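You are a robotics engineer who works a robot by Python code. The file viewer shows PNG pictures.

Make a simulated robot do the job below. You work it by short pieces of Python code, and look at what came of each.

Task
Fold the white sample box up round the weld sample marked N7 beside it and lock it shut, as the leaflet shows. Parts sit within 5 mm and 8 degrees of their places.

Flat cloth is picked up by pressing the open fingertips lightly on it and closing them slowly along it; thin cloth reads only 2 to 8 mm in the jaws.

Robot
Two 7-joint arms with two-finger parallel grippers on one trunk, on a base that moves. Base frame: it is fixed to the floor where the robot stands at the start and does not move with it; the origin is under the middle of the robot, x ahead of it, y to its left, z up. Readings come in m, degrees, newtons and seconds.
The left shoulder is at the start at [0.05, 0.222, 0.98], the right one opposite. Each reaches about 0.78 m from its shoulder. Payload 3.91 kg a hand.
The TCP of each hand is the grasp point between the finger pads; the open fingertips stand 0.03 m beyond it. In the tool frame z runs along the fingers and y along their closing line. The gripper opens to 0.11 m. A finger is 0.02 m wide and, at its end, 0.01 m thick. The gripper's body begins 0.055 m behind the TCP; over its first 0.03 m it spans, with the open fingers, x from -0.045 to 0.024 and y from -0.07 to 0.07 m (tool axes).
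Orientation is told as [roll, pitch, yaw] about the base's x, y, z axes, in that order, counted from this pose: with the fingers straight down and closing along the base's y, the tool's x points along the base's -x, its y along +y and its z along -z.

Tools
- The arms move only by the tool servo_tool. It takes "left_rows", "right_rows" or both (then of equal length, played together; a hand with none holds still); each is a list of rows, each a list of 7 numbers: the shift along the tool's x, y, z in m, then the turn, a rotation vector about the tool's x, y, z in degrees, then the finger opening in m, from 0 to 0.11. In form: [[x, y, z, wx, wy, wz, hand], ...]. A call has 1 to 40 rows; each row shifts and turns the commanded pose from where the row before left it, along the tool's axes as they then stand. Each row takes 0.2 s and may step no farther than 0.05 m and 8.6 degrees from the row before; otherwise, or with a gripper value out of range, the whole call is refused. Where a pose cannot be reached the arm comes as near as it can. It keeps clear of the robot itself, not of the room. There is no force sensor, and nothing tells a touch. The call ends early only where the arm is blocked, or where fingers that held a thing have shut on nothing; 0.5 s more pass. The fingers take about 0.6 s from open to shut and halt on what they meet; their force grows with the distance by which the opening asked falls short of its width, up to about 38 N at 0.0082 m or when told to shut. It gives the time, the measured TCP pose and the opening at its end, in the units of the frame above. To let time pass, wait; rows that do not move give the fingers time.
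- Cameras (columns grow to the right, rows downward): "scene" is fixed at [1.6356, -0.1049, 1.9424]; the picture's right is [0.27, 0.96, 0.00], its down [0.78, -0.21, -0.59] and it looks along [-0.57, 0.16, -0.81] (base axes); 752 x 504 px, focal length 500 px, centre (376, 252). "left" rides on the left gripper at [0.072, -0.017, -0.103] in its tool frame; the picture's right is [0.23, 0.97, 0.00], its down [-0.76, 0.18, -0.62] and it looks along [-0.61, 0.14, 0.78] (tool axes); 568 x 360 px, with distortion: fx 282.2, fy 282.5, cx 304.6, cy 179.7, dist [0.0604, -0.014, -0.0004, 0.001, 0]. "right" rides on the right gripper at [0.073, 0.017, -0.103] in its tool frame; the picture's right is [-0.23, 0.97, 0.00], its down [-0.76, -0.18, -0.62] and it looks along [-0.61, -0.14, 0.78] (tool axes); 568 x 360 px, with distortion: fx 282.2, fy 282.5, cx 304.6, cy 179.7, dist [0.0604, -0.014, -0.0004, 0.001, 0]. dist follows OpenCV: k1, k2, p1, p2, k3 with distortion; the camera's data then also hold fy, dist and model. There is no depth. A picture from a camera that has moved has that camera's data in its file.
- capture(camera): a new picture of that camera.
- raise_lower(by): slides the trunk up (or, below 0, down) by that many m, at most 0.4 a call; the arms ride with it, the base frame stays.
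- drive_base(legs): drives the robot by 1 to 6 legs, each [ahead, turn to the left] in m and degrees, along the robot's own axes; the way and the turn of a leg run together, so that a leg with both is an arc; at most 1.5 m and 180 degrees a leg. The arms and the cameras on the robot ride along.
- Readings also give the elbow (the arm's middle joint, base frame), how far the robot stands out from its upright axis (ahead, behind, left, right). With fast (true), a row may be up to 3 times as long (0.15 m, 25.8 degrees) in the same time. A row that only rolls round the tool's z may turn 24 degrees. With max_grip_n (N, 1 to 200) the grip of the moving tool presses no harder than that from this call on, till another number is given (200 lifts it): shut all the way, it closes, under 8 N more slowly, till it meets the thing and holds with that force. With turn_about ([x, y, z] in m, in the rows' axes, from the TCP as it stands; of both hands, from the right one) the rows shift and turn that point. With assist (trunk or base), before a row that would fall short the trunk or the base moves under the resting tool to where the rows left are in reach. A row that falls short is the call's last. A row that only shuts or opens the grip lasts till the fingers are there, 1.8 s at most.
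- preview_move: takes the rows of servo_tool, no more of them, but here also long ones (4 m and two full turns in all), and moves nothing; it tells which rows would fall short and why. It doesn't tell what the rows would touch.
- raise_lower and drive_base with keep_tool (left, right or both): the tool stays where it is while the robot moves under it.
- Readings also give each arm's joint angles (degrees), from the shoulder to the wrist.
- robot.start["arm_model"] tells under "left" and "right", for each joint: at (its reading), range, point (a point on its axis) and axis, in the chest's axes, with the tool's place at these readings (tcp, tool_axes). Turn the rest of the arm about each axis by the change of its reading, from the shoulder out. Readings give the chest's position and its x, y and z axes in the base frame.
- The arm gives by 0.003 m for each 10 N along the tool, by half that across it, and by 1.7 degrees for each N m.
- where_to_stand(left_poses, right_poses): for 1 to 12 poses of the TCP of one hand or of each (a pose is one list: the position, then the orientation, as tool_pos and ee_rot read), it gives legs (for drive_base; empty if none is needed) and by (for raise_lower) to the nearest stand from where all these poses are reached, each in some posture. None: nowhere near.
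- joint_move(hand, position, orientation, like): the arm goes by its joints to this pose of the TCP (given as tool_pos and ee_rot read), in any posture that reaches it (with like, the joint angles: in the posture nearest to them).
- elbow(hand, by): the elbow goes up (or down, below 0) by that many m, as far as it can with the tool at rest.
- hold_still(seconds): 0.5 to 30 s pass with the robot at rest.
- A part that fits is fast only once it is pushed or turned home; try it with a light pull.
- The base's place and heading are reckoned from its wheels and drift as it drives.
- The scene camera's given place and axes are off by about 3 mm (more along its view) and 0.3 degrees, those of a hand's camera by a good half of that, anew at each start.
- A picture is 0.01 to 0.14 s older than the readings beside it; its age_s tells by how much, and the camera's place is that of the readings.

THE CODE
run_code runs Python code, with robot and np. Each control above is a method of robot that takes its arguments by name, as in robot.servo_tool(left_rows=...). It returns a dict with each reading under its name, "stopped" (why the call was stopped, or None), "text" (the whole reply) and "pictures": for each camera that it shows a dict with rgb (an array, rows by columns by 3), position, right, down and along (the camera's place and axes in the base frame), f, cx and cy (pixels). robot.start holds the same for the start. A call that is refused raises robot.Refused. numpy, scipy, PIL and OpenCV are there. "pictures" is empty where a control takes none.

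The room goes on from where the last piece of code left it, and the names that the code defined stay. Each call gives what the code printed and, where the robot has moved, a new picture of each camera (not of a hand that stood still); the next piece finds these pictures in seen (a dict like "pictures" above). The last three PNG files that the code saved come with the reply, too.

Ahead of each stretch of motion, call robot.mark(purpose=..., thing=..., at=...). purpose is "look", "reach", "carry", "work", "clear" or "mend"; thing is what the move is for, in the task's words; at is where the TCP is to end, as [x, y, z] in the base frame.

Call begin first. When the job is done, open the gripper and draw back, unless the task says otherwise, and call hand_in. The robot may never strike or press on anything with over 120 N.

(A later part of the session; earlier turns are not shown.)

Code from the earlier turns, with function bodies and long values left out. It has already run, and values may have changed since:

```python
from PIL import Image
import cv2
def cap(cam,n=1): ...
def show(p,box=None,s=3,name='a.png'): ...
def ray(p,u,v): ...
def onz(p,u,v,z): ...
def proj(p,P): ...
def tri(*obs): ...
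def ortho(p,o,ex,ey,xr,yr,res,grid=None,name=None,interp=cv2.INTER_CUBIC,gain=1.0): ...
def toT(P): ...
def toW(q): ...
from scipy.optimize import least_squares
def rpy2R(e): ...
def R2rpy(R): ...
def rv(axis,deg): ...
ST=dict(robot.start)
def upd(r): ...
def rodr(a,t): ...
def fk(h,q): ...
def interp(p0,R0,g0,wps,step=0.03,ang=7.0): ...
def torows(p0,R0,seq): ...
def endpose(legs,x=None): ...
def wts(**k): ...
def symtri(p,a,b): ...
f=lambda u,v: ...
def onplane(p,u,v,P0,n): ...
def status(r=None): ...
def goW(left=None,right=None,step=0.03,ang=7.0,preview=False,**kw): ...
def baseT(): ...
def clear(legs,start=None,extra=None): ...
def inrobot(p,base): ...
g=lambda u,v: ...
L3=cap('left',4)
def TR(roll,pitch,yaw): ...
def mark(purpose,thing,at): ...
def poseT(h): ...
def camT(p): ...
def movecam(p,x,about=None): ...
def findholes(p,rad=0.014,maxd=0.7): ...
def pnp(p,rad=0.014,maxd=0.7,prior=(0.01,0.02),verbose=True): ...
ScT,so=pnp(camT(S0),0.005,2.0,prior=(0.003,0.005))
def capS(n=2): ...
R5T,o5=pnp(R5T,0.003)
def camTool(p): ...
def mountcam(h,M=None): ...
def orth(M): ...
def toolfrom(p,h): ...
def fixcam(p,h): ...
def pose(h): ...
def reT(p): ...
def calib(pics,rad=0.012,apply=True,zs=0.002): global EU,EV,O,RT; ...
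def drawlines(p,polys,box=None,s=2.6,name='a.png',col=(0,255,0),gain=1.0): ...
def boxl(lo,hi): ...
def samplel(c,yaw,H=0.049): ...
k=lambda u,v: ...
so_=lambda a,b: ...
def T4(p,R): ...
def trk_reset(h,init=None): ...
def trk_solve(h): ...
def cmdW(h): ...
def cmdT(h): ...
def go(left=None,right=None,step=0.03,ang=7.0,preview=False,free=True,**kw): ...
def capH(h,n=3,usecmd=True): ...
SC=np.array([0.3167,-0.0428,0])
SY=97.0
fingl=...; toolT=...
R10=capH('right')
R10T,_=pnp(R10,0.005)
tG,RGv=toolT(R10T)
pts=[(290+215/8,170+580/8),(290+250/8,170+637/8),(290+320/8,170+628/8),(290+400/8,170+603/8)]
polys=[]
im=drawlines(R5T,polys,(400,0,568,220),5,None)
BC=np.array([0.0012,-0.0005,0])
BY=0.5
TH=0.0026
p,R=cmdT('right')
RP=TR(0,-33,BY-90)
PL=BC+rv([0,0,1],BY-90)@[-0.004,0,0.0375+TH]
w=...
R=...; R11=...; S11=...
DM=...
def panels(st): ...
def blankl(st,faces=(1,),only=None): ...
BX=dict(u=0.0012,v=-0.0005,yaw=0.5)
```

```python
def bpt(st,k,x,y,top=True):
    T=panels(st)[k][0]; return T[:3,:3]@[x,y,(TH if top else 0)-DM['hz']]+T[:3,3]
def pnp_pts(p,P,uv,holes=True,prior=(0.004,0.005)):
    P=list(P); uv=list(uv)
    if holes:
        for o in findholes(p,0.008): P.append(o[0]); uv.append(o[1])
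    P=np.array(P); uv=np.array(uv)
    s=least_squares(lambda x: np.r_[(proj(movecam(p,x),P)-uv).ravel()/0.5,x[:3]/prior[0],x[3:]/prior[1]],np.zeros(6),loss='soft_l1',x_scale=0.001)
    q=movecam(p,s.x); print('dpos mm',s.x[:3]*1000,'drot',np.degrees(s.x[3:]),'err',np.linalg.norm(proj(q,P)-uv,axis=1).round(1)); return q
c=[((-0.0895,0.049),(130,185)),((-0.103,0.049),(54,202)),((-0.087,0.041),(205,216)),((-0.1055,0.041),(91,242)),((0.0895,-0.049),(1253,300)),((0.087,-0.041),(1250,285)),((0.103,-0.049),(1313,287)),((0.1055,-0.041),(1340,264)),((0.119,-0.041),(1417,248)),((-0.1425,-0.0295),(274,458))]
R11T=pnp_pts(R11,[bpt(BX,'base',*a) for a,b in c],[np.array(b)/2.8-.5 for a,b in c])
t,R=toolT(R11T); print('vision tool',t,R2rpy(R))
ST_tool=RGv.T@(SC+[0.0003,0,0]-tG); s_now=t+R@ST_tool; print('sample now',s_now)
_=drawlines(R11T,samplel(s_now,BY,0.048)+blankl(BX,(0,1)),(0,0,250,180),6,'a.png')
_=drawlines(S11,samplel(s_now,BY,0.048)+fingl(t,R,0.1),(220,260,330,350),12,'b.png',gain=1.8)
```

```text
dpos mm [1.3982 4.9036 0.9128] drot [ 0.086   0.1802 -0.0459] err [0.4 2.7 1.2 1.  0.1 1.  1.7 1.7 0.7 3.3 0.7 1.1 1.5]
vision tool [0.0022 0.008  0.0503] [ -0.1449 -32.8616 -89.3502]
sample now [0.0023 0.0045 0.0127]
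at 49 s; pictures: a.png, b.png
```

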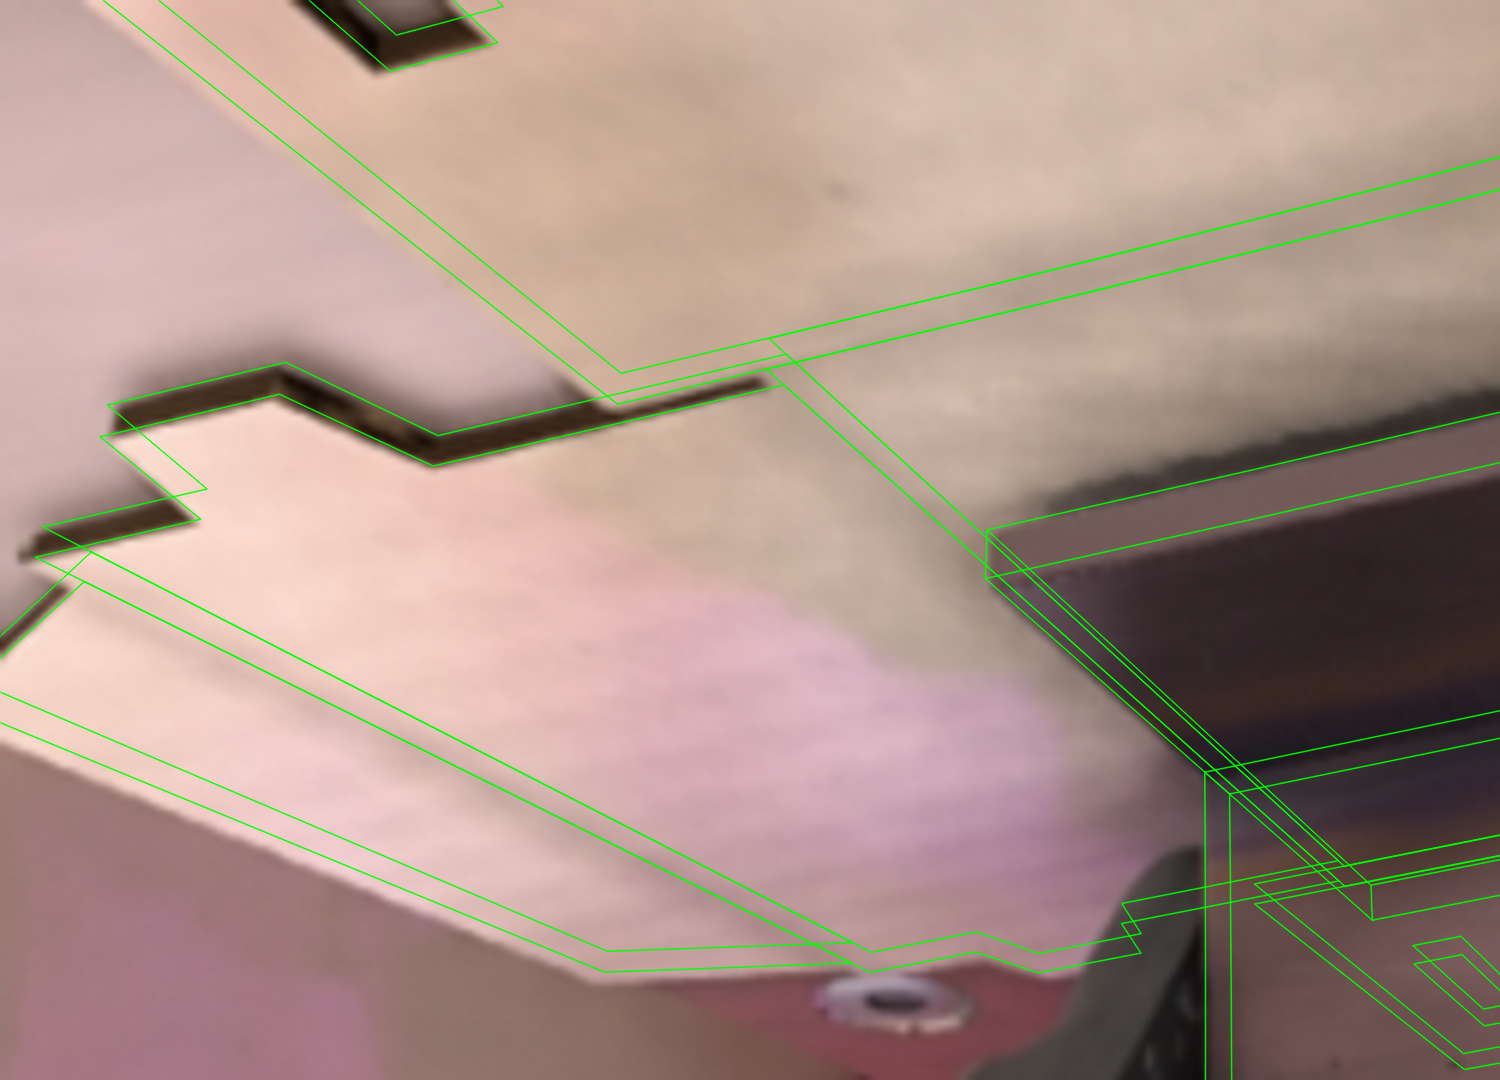

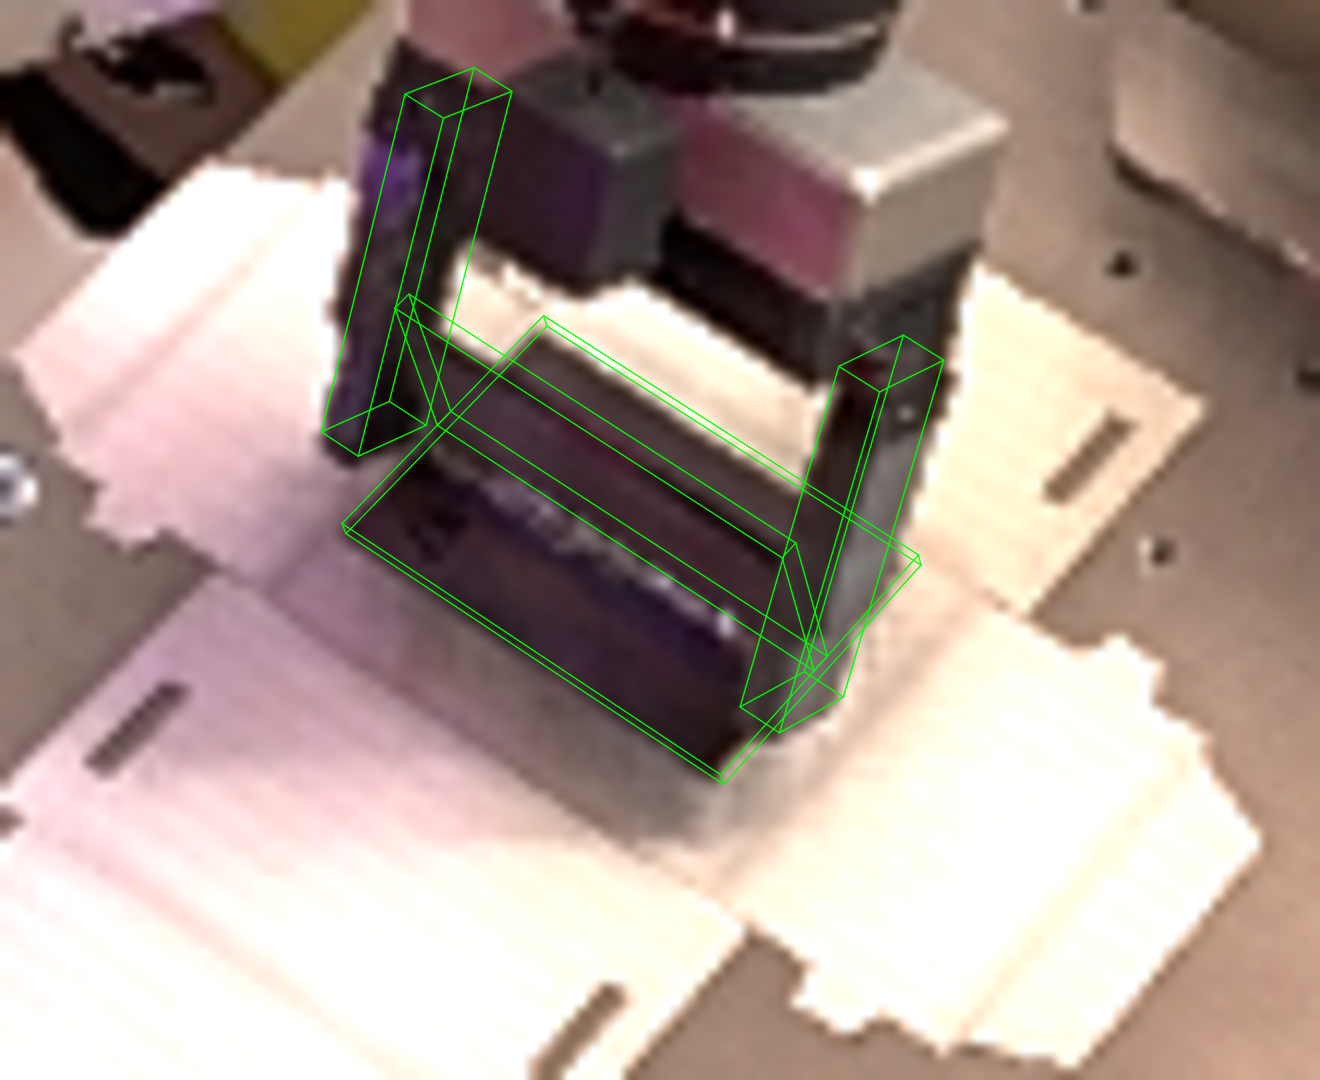

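```python
p,R=cmdT('right'); q_=p+[-0.0004,-0.004,-0.0103]
mark('carry','weld sample N7',q_)
go(right=[(q_+[0,0,0.004],R,None,2),(q_,R,None,2)],free=False)
S12=capS(); R12=capH('right')
_=drawlines(S12,samplel(BC+[0,0,TH],BY,0.048),(220,260,330,350),12,'b.png',gain=1.8)
def shifted(p,d): return movecam(p,np.r_[d,0,0,0])
_=drawlines(shifted(R12,[0.0006,0.004,0]),samplel(BC+[0,0,TH],BY,0.048)+blankl(BX),(0,0,568,240),2.8,'a.png')
```

```text
right dev mm [0.1 2.6 0.8] deg [-0.1  0.2  0.1] right cmd [ 0.0008 -0.0005  0.0398] [  0.  -33.  -89.5] w 0.0997 q [92.9, 73.4, -114.5, 119.7, -110.9, 102.2, -18.6] elb [-0.1  -0.15  0.3 ]
t 49.7 rows 4 chest 1.1813
at 50 s; pictures: scene, right, b.png, a.png
```

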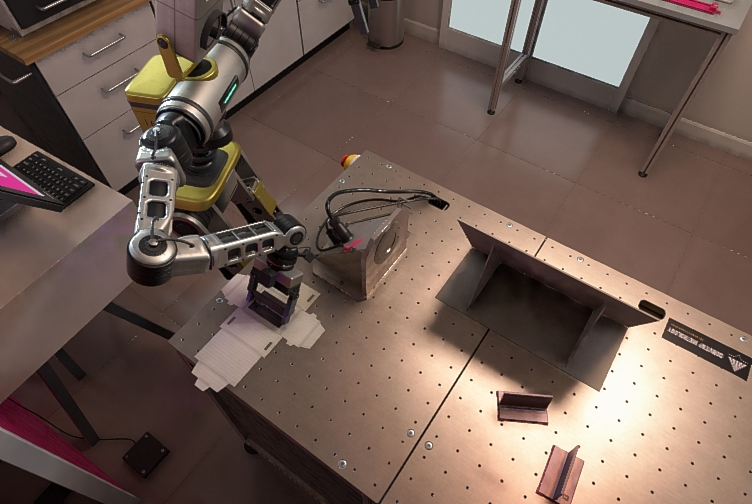

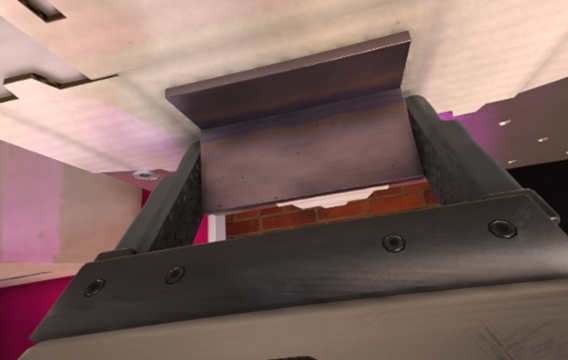

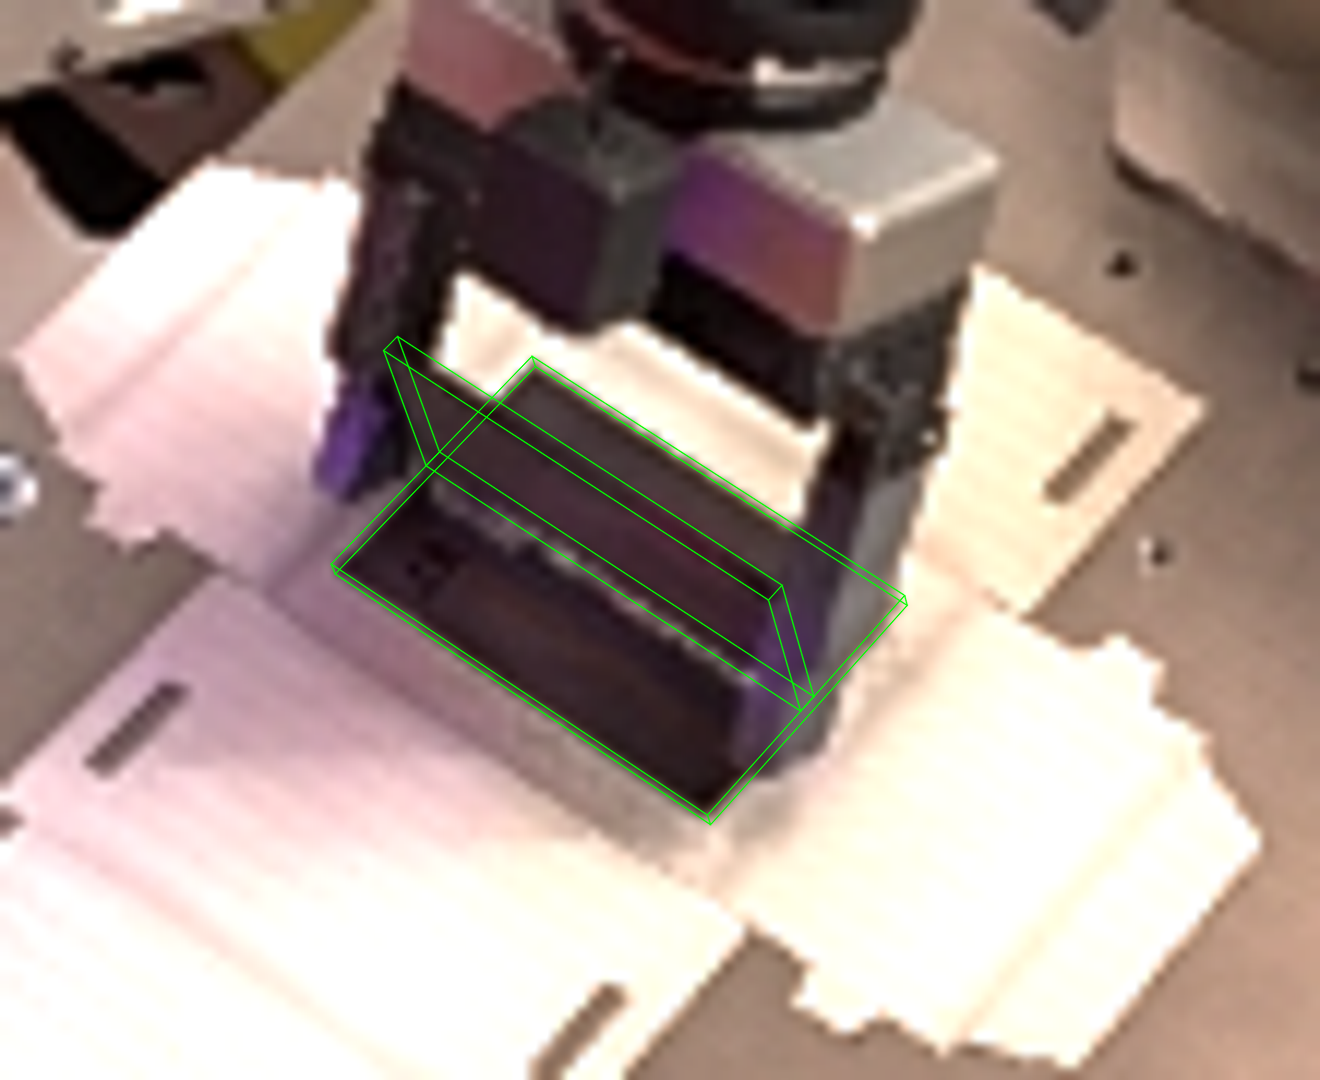

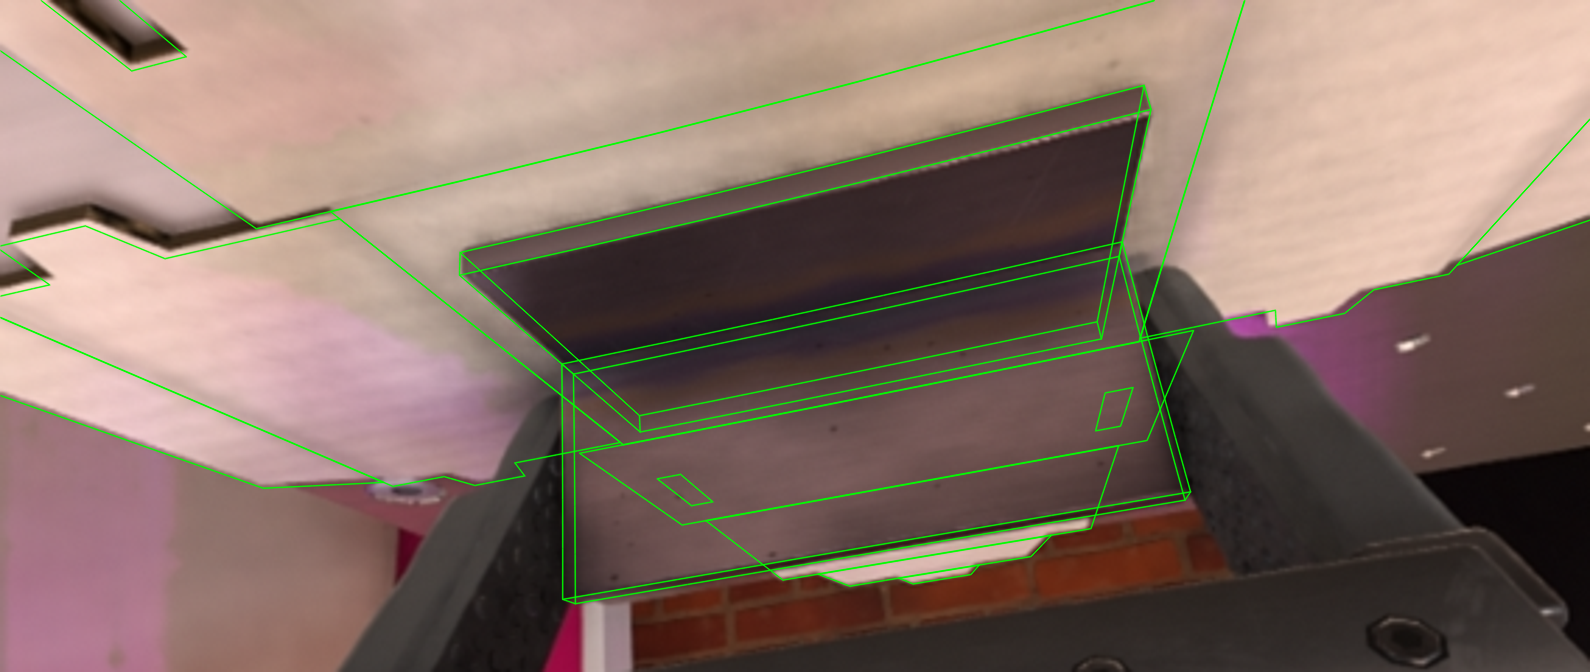

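```python
p,R=cmdT('right')
mark('clear','weld sample N7',p+[0,0.005,0.05])
go(right=[(p,R,0.11,1)],free=False)
go(right=[(p+[0,0.002,0.004],R,0.11,1),(p+[0,0.016,0.028],R,0.11,4),(p+[0,0.02,0.055],R,0.11,2)])
RV=TR(0,-1.5,0.5); A_=np.array([0.162,-0.002,0.042])
mark('reach','side wall of the sample box',A_)
w=[([0.06,0.01,0.11],TR(0,-20,-55),0.07,5),([0.14,0.0,0.085],TR(0,-6,-12),0.03,6),(A_,RV,0.03,4)]
if go(right=w,preview=True):
    go(right=w)
    R13=capH('right'); R13T,_=pnp(R13,0.007); t,R=toolT(R13T); print('vision tool',t,R2rpy(R)); S13=capS()
    _=drawlines(R13T,blankl(BX),(0,0,568,240),2.8,'a.png')
    _=drawlines(S13,samplel(BC+[0,0,TH],BY,0.048)+fingl(t,R,0.03),(220,260,360,370),10,'b.png',gain=1.4)
```

```text
right dev mm [1.  2.3 0.9] deg [-0.   0.2  0.1] right cmd [ 0.0008 -0.0005  0.0398] [  0.  -33.  -89.5] w 0.1099 q [92.7, 73.2, -114.6, 119.6, -111.0, 102.0, -18.5] elb [-0.1  -0.14  0.3 ]
t 50.3 rows 1 chest 1.1813
right dev mm [-1.   0.3  1.1] deg [0.  0.2 0.1] right cmd [0.0005 0.0196 0.0954] [ -0.1 -33.  -89.4] w 0.1099 q [98.1, 72.1, -108.9, 122.1, -103.7, 110.7, -18.1] elb [-0.1  -0.14  0.31]
t 52.1 rows 7 chest 1.1813
15 every row is in reach
right dev mm [-0.5  0.3 -2.2] deg [ 0.1 -0.2 -0.1] right cmd [ 0.1619 -0.0019  0.0417] [ 0.  -1.5  0.5] w 0.03 q [93.2, 69.9, -108.2, 79.2, -86.7, 73.9, -148.2] elb [-0.09 -0.13  0.3 ]
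t 55.6 rows 15 chest 1.1816
holes 13 med err 0.45 bad 1 dpos mm [-0.2207  0.616  -0.0391] drot [ 0.2937  0.1498 -0.0948]
vision tool [ 0.1614 -0.0009  0.0413] [ 0.3098 -1.39    0.381 ]
at 56 s; pictures: scene, right, a.png, b.png
```

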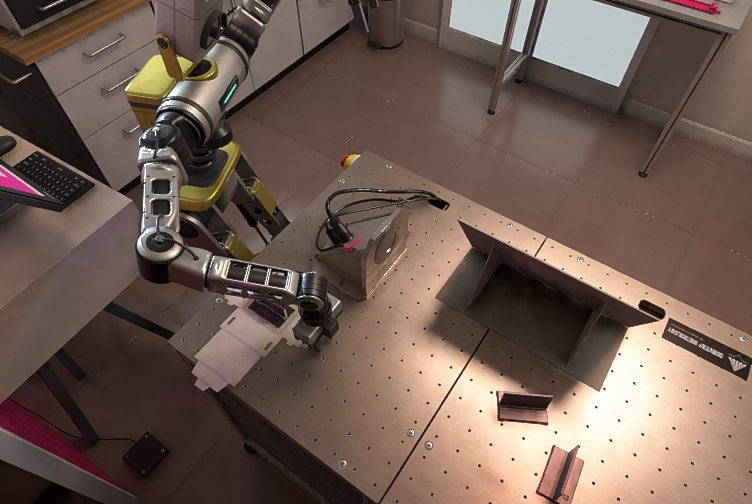

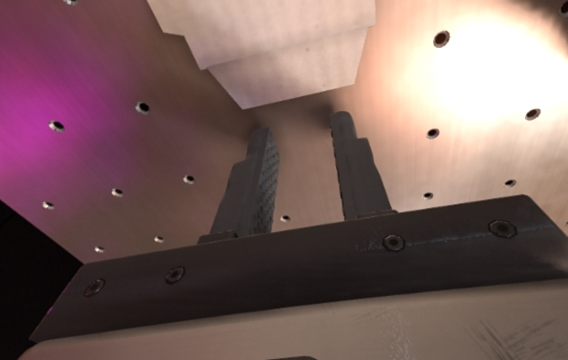

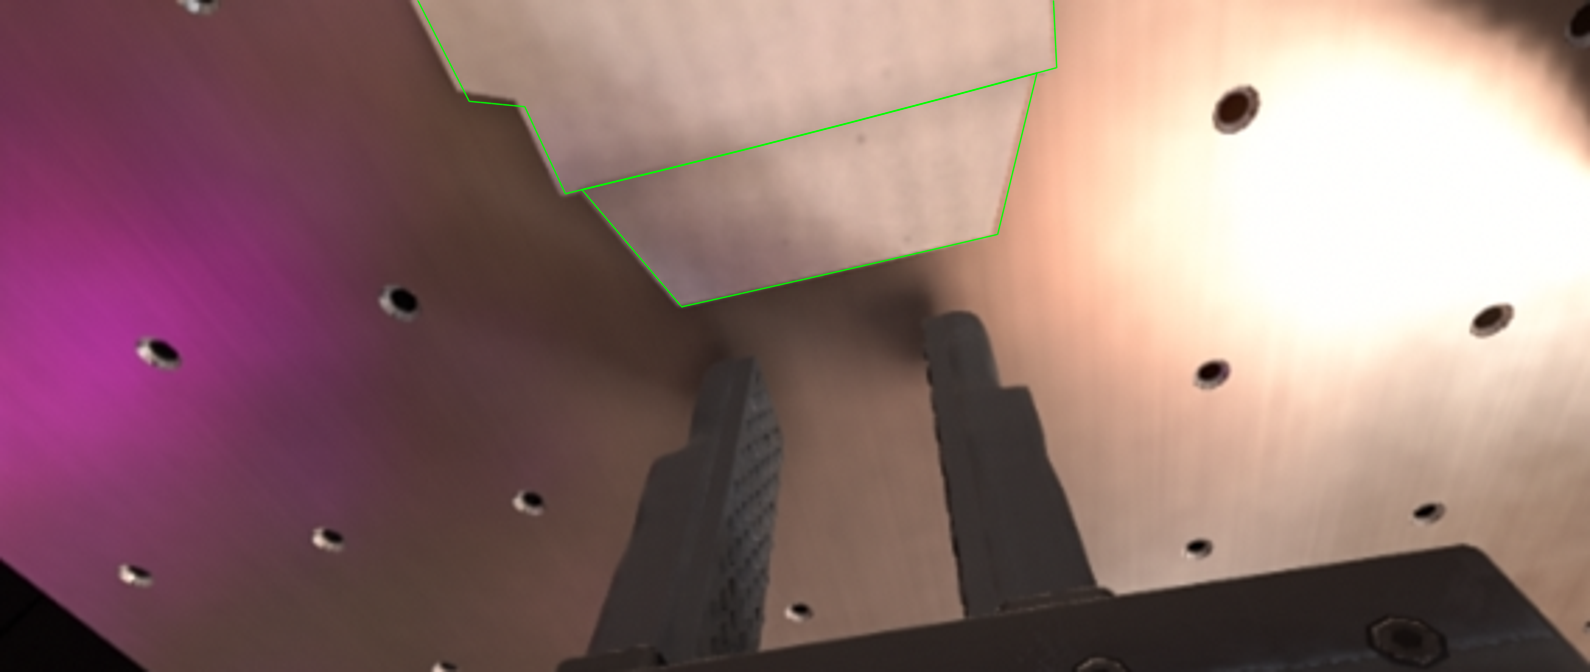

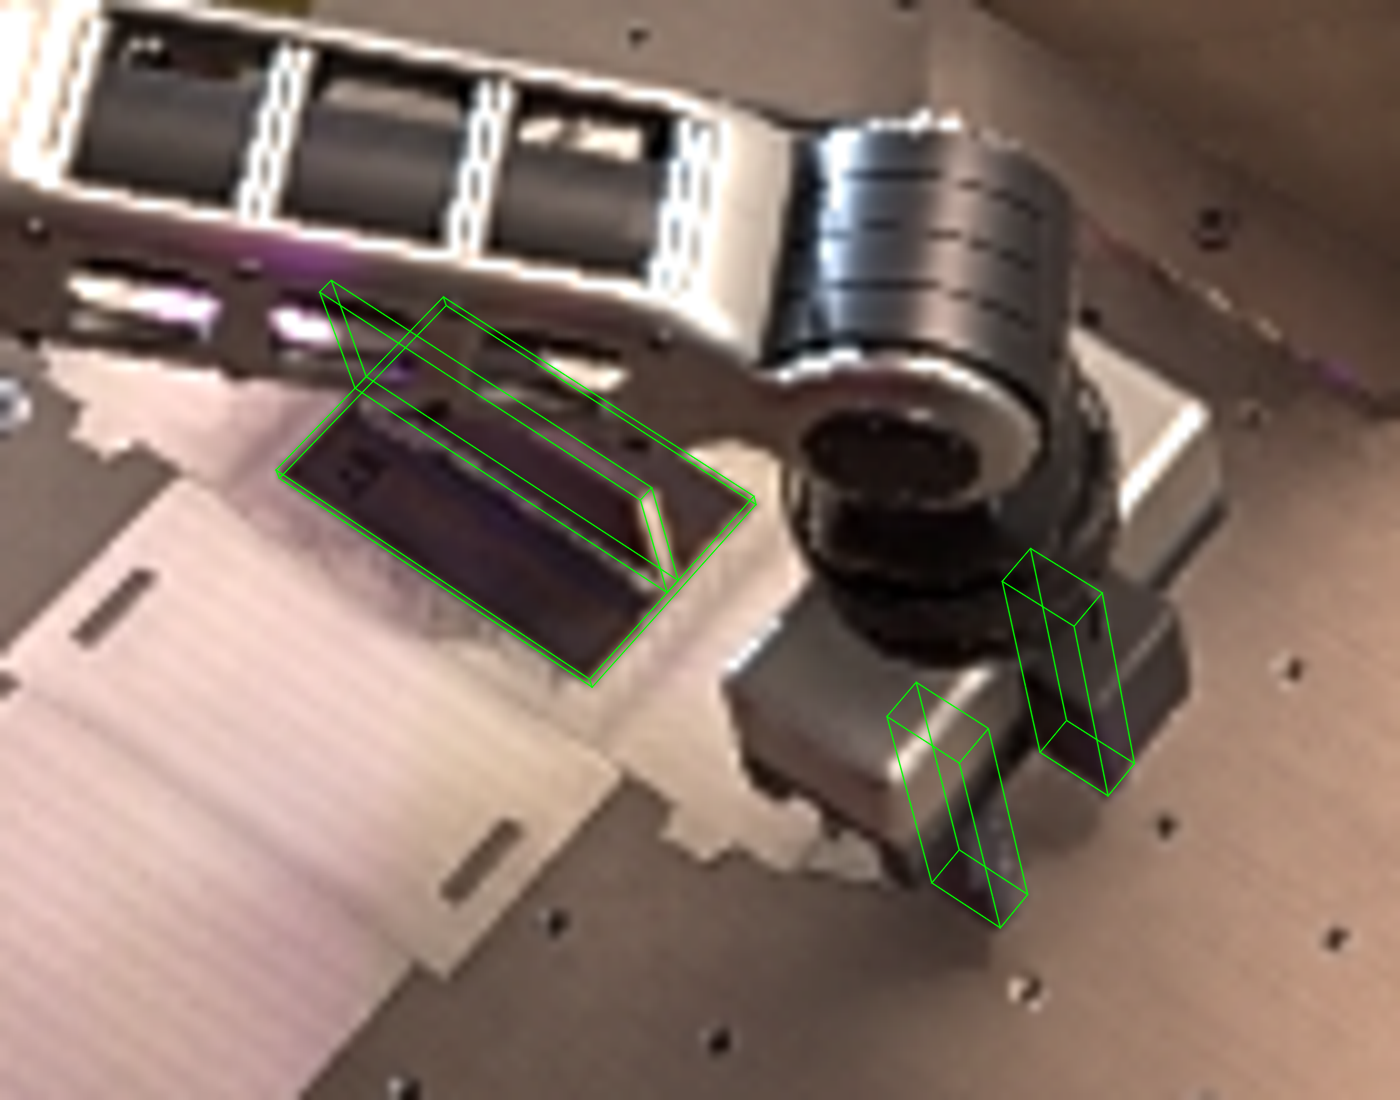

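```python
def at(pt,R,tp): return np.asarray(pt,float)-R@np.asarray(tp,float)
CP=[0.01,0,0.03]; CM=[-0.01,0,0.03]
offR=np.array([0.0005,-0.001,0.0004])
mark('work','side wall of the sample box',[0.02,0,0.10])
w=[(at([0.148,0.0005,0.002],RV,CP)+offR,RV,None,2),(at([0.146,0.0005,-0.0002],RV,CP)+offR,RV,None,2),(at([0.134,0.0005,-0.0002],RV,CP)+offR,RV,None,3),(at([0.116,0.0005,0.010],RV,CP)+offR,RV,None,4)]
go(right=w,free=False)
R14=capH('right'); R14T,_=pnp(R14,0.007); t,R=toolT(R14T); print('vision tool',t,R2rpy(R),'corner',t+R@CP); S14=capS()
b=dict(BX,u=BX['u']-0.027,far=7)
_=drawlines(R14T,blankl(b),(0,0,568,240),2.8,'a.png')
_=drawlines(S14,blankl(b),(170,250,350,400),8,'b.png',gain=1.2)
```

```text
right dev mm [ 0.   0.8 -0.1] deg [ 0.  -0.4 -0.2] right cmd [ 0.1257 -0.0004  0.0407] [-0.  -1.5  0.5] w 0.03 q [93.6, 75.8, -108.0, 90.1, -90.2, 74.0, -142.5] elb [-0.11 -0.16  0.3 ]
t 58.1 rows 11 chest 1.1816
holes 12 med err 0.38 bad 2 dpos mm [0.5605 0.6006 0.0061] drot [ 0.317  -0.0411 -0.2828]
vision tool [0.1263 0.0004 0.0406] [ 0.3168 -1.543   0.2088] corner [0.1171 0.0005 0.0104]
at 58 s; pictures: scene, right, a.png, b.png
```

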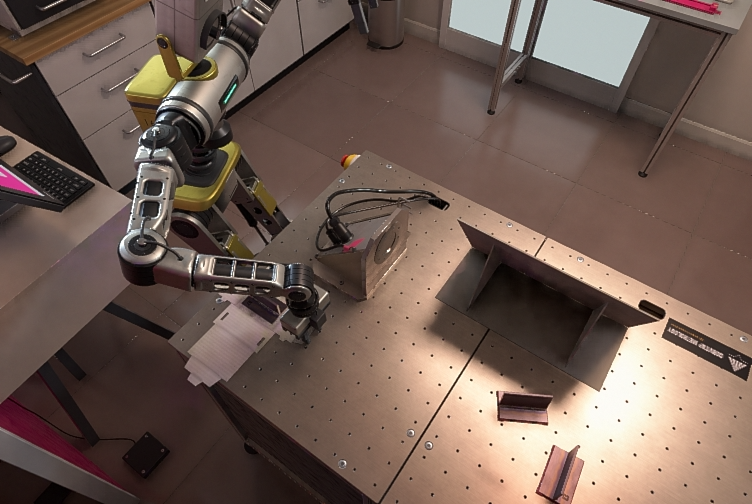

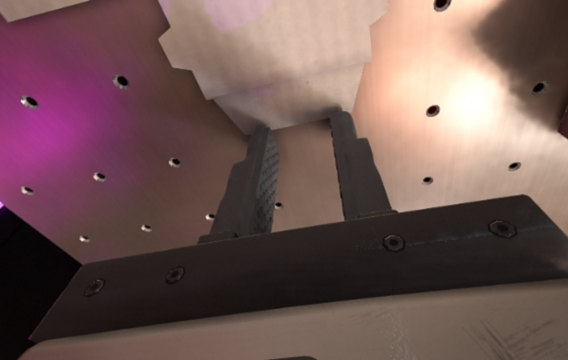

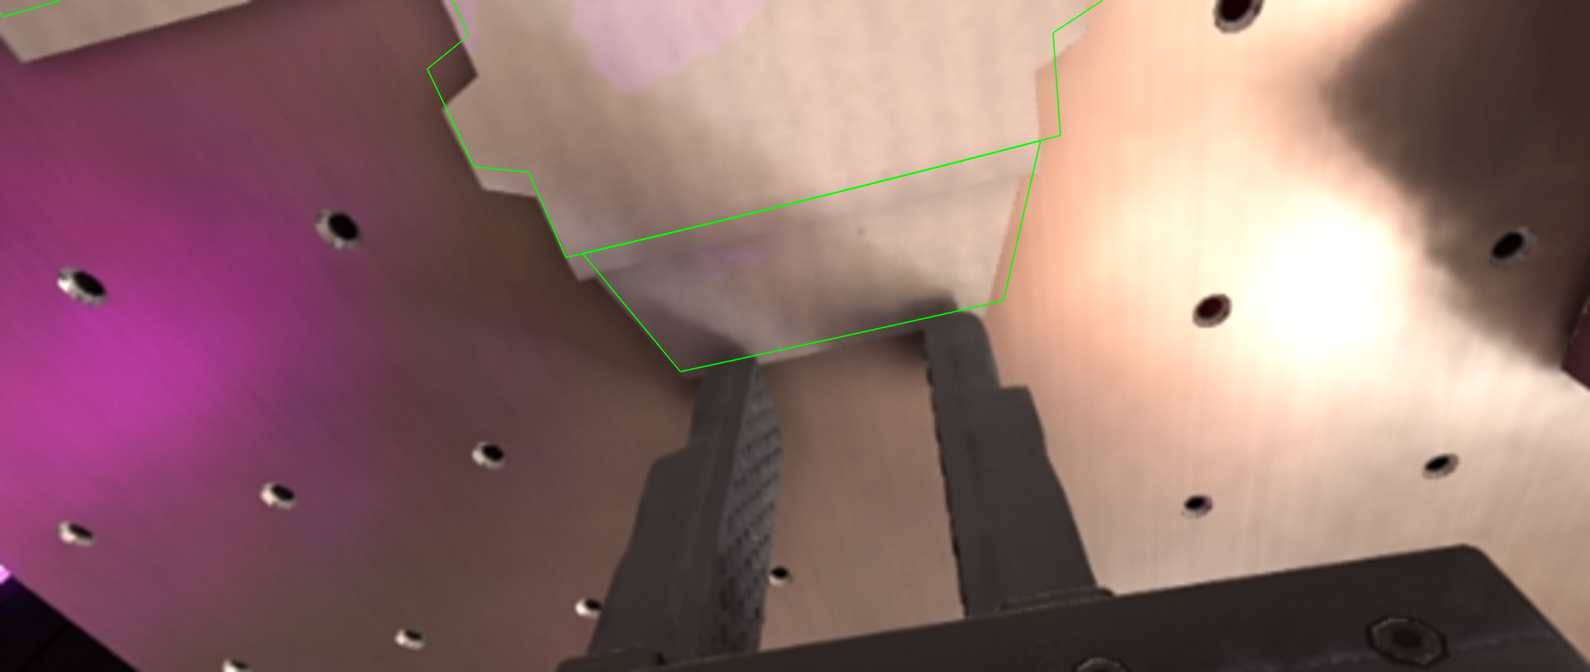

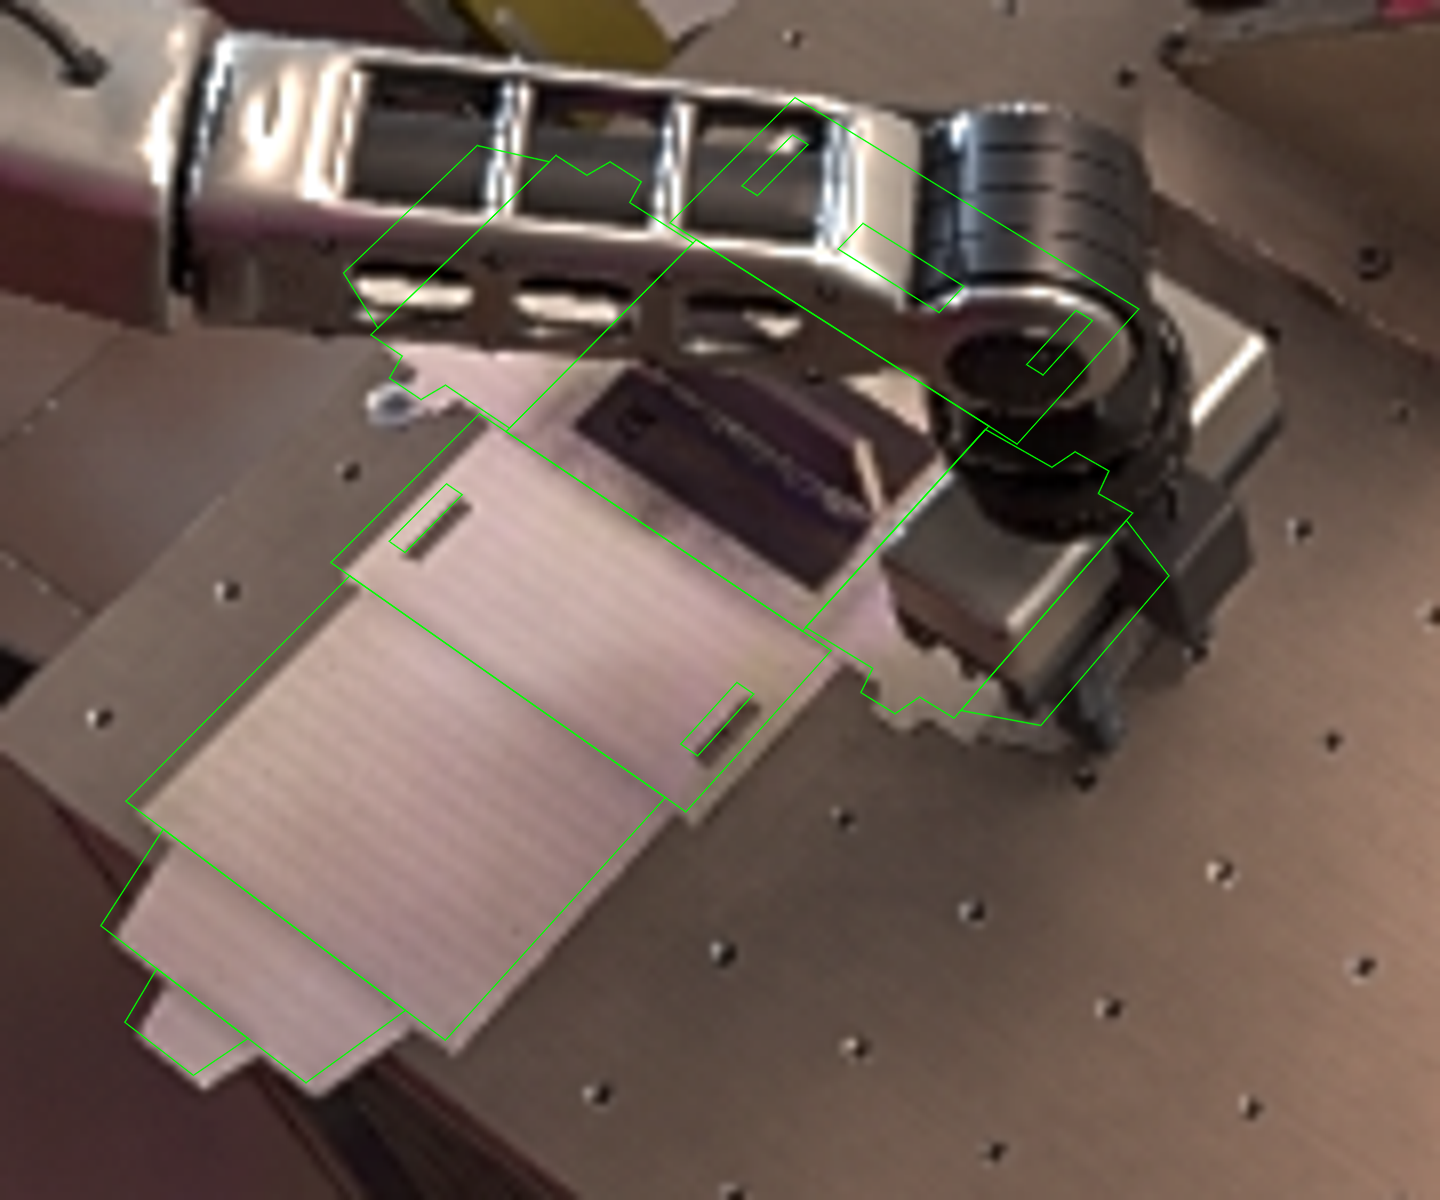

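```python
from scipy.ndimage import map_coordinates, gaussian_filter
def occl_tris(st,extra=()):
    Q=[]
    for k,(T,polys) in panels(st).items():
        P=polys[0]
        if k in('far','near'): P=[P[0],P[5],P[6],P[11]]
        for z in (-DM['hz'],TH-DM['hz']): Q.append((k,np.array([(x,y,z) for x,y in P])@T[:3,:3].T+T[:3,3]))
    R=rv([0,0,1],st['yaw']); c=np.array([st['u'],st['v'],TH])
    Q.append(('s',np.array([[-.051,0,0],[.051,0,0],[.051,0,.05],[-.051,0,.05]])@R.T+c))
    return Q+[('x',e) for e in extra]
def hidden(o,P,k,Q):
    hid=np.zeros(len(P),bool); d=P-o
    for kk,V in Q:
        if kk==k: continue
        n=np.cross(V[1]-V[0],V[3]-V[0]); den=d@n; den[np.abs(den)<1e-14]=1e-14; s=((V[0]-o)@n)/den
        X=o+d*s[:,None]; ins=(s>0)&((1-s)*np.linalg.norm(d,axis=1)>0.002)
        for i in range(4): ins&=np.cross(V[(i+1)%4]-V[i],X-V[i])@n>=0
        hid|=ins
    return hid
def handquads(t,R,w):
    out=[]
    for lo,hi in (([-.011,w/2-.001,-0.055],[.011,w/2+.014,.031]),([-.011,-w/2-.014,-0.055],[.011,-w/2+.001,.031]),([-.026,-.066,-0.11],[.026,.066,-.053]),([-.047,-.02,-0.11],[0,.02,-.06]),([-.042,-.042,-0.24],[.042,.042,-.11])):
        a,b=boxl(lo,hi)[:2]; a=a@R.T+t; b=b@R.T+t
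        out+=[a[:4],b[:4]]+[np.array([a[i],a[i+1],b[i+1],b[i]]) for i in range(4)]
    return out
def edgeobs(p,st,rad,only=None,extra=(),thr=3.0):
    o=p['position']; Q=occl_tris(st,extra); obs=[]; H_,W_=p['rgb'].shape[:2]
    if 'sm' not in p or p['sm'][0] is not p['rgb']: p['sm']=(p['rgb'],[gaussian_filter(p['rgb'][...,c].astype(float),0.6) for c in range(3)])
    for k,(T,polys) in panels(st).items():
        if k=='base' or (only and k not in only): continue
        ol=T[:3,:3].T@(o-T[:3,3]); z=TH-DM['hz'] if ol[2]>0 else -DM['hz']
        if abs(ol[2])/np.linalg.norm(ol)<0.08: continue
        for j,P in enumerate(polys):
            P=np.array(P); area=np.sum(P[:,0]*np.roll(P[:,1],-1)-P[:,1]*np.roll(P[:,0],-1)); sg=np.sign(area)*(1 if j==0 else -1)
            for a,b in zip(P,np.roll(P,-1,0)):
                if j==0 and abs(a[0])<1e-6 and abs(b[0])<1e-6: continue
                L=np.linalg.norm(b-a); n=max(2,int(L/0.003)); pts=a+(b-a)*((np.arange(n)+0.5)/n*0.8+0.1)[:,None]
                if j==0 and abs(a[0]-b[0])<1e-6:
                    lim={'far':1,'near':1,'back':0.065,'lid':0.05,'flap':0.02}.get(k,-1); pts=pts[np.abs(pts[:,1])>lim]
                    if not len(pts): continue
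                nrm=sg*np.array([(b-a)[1],-(b-a)[0]])/L
                l3=np.c_[pts,np.full(len(pts),z)]; W=l3@T[:3,:3].T+T[:3,3]; uv=proj(p,W)
                tg=proj(p,W+T[:3,:2]@(b-a)/L*0.001)-uv; ou=proj(p,W+T[:3,:2]@nrm*0.001)-uv
                nn=np.c_[tg[:,1],-tg[:,0]]; nn/=np.linalg.norm(nn,axis=1)[:,None]+1e-9; nn*=np.sign((nn*ou).sum(1))[:,None]
                ok=~hidden(o,W,k,Q)&(uv[:,0]>3)&(uv[:,0]<W_-4)&(uv[:,1]>3)&(uv[:,1]<H_-4)
                ss=np.arange(-rad-1,rad+1.01,0.25)
                for i in np.where(ok)[0]:
                    xy=uv[i]+ss[:,None]*nn[i]; pr=np.array([map_coordinates(c,[xy[:,1],xy[:,0]],order=1,mode='nearest') for c in p['sm'][1]]).mean(0)
                    gd=-(pr[4:]-pr[:-4]); s2=ss[2:-2]; m=np.argmax(gd*np.exp(-(s2/(1.5*rad))**2))
                    if gd[m]>thr*2 and 1<m<len(gd)-2:
                        w_=np.clip(gd[max(0,m-4):m+5]-0.6*gd[m],0,None); s0=(w_*s2[max(0,m-4):m+5]).sum()/w_.sum()
                        obs.append((k,l3[i],uv[i]+s0*nn[i],nn[i]))
    return obs
def fit(pics,st,keys,rads=(6,3,1.5),only=None,camfree=0.0015,hands=None,verbose=True):
    st=dict(st); pics=list(pics); sc=np.array([0.001 if k in('u','v','z') else 1.0 for k in keys]); nk=len(keys)
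    extra=[]
    for h in ('left','right'):
        t,R=hands[h] if hands and h in hands else cmdT(h); extra+=handquads(t,R,ST[h+'_gripper_width'])
    hp=[i for i,p in enumerate(pics) if 'hand' in p] if camfree else []
    x=np.r_[np.array([st.get(k,0.0) for k in keys])/sc,np.zeros(3*len(hp))]; x0=x.copy()
    def unpack(x):
        s=dict(st,**dict(zip(keys,x[:nk]*sc))); ps=list(pics)
        for j,i in enumerate(hp): ps[i]=shifted(pics[i],x[nk+3*j:nk+3*j+3]*0.001)
        return s,ps
    for rad in rads:
        s,ps=unpack(x); data=[]
        for i,p in enumerate(ps):
            ob=edgeobs(p,s,rad*(2.0 if 'hand' in p else 1),only,extra)
            for k in set(o[0] for o in ob):
                oo=[o for o in ob if o[0]==k]; data.append((i,k,*[np.array([o[j] for o in oo]) for j in (1,2,3)]))
        def fn(x):
            s,ps=unpack(x); pn=panels(s)
            r=[((proj(ps[i],l@pn[k][0][:3,:3].T+pn[k][0][:3,3])-uv)*n).sum(1)/(1.0 if 'hand' in ps[i] else 0.4)/max(1,rad/2) for i,k,l,uv,n in data]
            return np.concatenate(r+[(x[:nk]-x0[:nk])/30]+[x[nk:]*0.001/(camfree or 1)]*4)
        sol=least_squares(fn,x,loss='cauchy'); x=sol.x
    s,ps=unpack(x)
    if verbose: print('fit',{k:round(float(s[k]),4 if k in'uvz' else 1) for k in keys},'cam mm',x[nk:].round(1),'n',len(sol.fun),'inl',round(float((np.abs(sol.fun)<1.5).mean()),2))
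    return s,ps
b0,_=fit([ScT],BX,['u','v','yaw'],hands={'right':(np.array([0,1,1.]),np.eye(3))})
BX,ps=fit([S14,R14T],dict(BX,u=-0.02),['u','v','yaw','far','dfar'])
_=drawlines(ps[1],blankl(BX),(0,0,568,240),2.8,'a.png')
_=drawlines(S14,blankl(BX)+samplel(np.array([BX['u'],BX['v'],TH]),BX['yaw'],0.048),(170,250,350,400),8,'b.png',gain=1.2)
```

```text
fit {'u': 0.0014, 'v': -0.0008, 'yaw': 0.6} cam mm [] n 498 inl 0.98
fit {'u': -0.0201, 'v': -0.0019, 'yaw': 0.5, 'far': 1.1, 'dfar': 1.3} cam mm [ 0.3  1.  -0.1] n 334 inl 0.91
at 58 s; pictures: a.png, b.png
```

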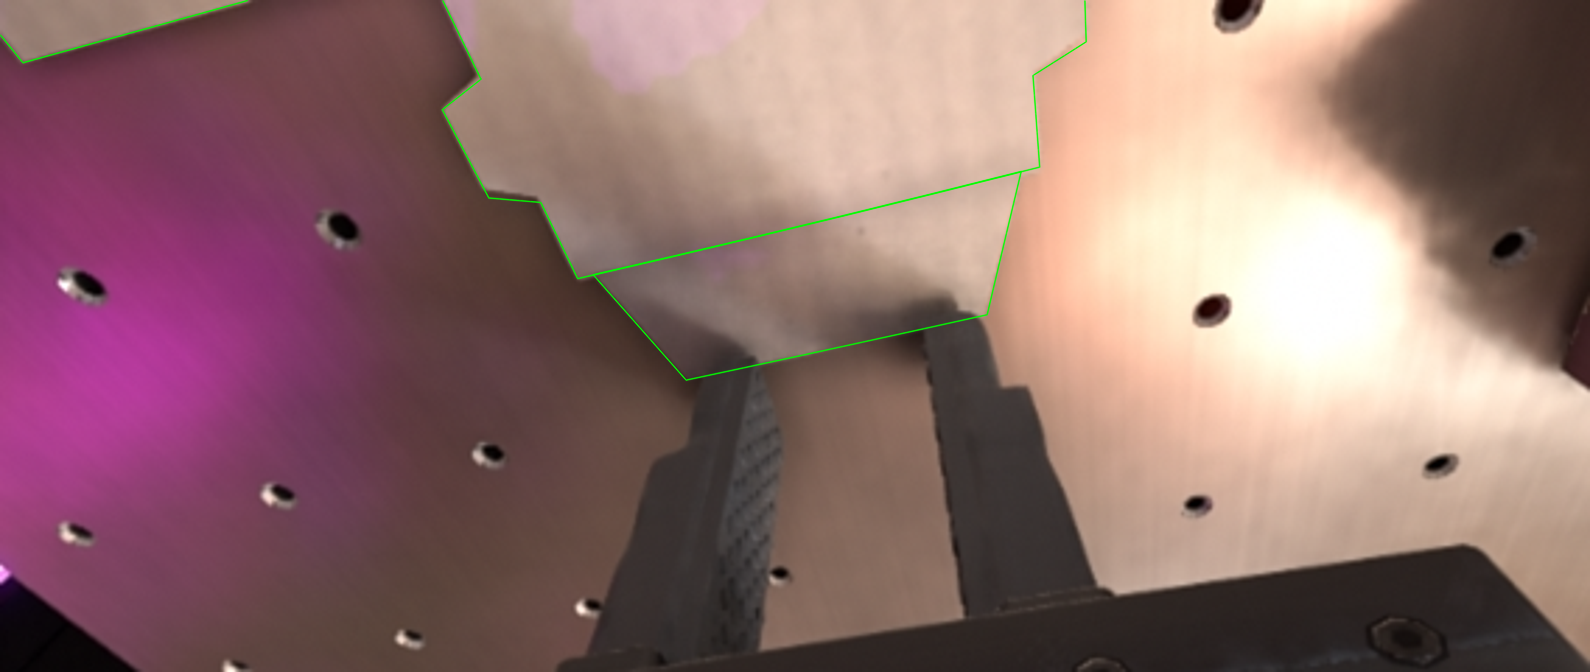

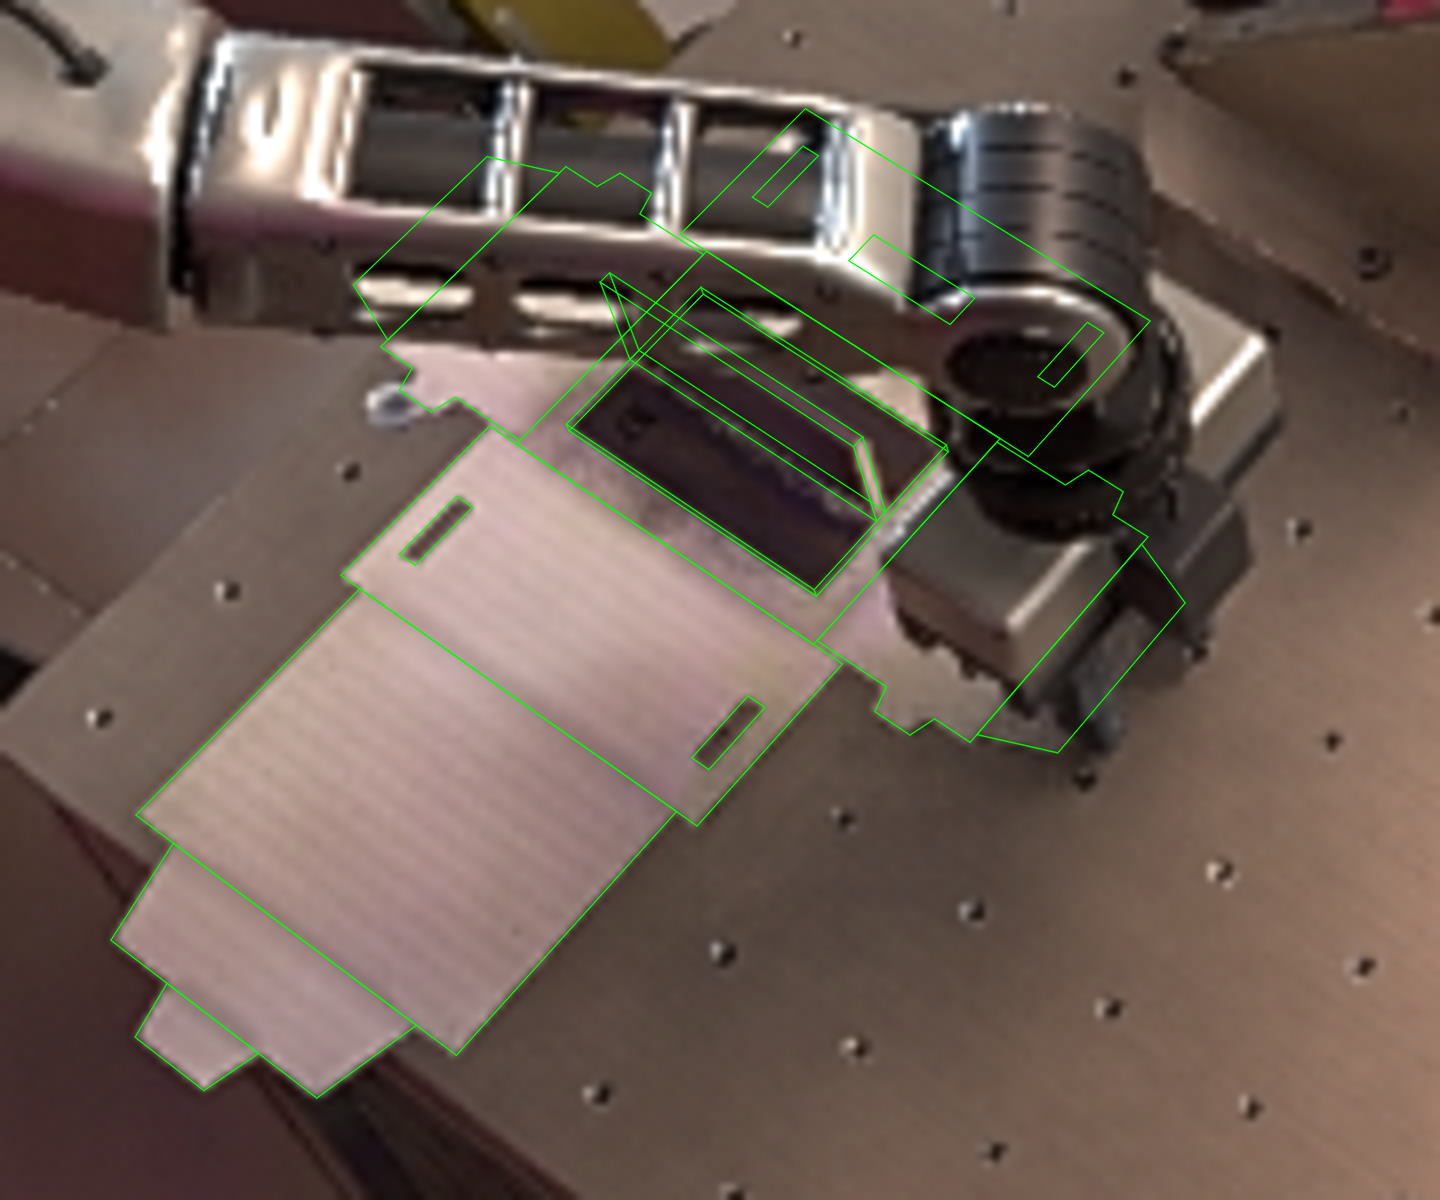

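```python
def BF(st=None):
    st=st or BX; return np.array([st['u'],st['v'],0.]),rv([0,0,1],st['yaw'])
def inB(pt,st=None):
    c,R=BF(st); return c+R@np.asarray(pt,float)
offR=np.array([-0.0005,-0.001,0.0002])
RV=TR(0,0,BX['yaw']+0.2); g0=at(inB([0.060+0.058,0,0.0]),RV,[0,0,0.03])+offR
mark('reach','side wall of the sample box',g0)
p,R=cmdT('right')
go(right=[(g0+[0,0,0.012],RV,0.1,3),(g0+[0,0,0.003],RV,0.1,2),(g0,RV,0.1,1)],free=False)
R15=capH('right'); R15T,_=pnp(R15,0.007); t,R=toolT(R15T); print('vision tool',t,R2rpy(R))
go(right=[(g0,RV,0.07,1)],free=False,max_grip_n=16)
R16=capH('right'); _=drawlines(R15T,blankl(BX),(0,0,568,240),2.8,'a.png'); _=drawlines(R16,blankl(BX),(0,0,568,240),2.8,'b.png')
```

```text
right dev mm [ 1.1 -0.2  1.2] deg [-0.1 -0.4  0. ] right cmd [ 0.0974 -0.0019  0.0302] [0.  0.  0.7] w 0.0999 q [92.4, 79.3, -107.9, 96.1, -91.4, 74.3, -140.4] elb [-0.13 -0.17  0.3 ]
t 59.7 rows 6 chest 1.18
holes 8 med err 0.39 bad 0 dpos mm [-0.246   0.375   2.4406] drot [ 0.2858 -0.1289  0.1168]
vision tool [ 0.0974 -0.0008  0.0327] [ 0.2841 -0.1326  0.8012]
right dev mm [ 1.3 -0.1  1.2] deg [-0.1 -0.3  0.1] right cmd [ 0.0974 -0.0019  0.0302] [-0.   0.   0.7] w 0.0814 q [92.4, 79.2, -107.9, 96.0, -91.3, 74.4, -140.4] elb [-0.12 -0.17  0.3 ]
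t 61.1 rows 1 chest 1.1799
at 61 s; pictures: scene, right, a.png, b.png
```

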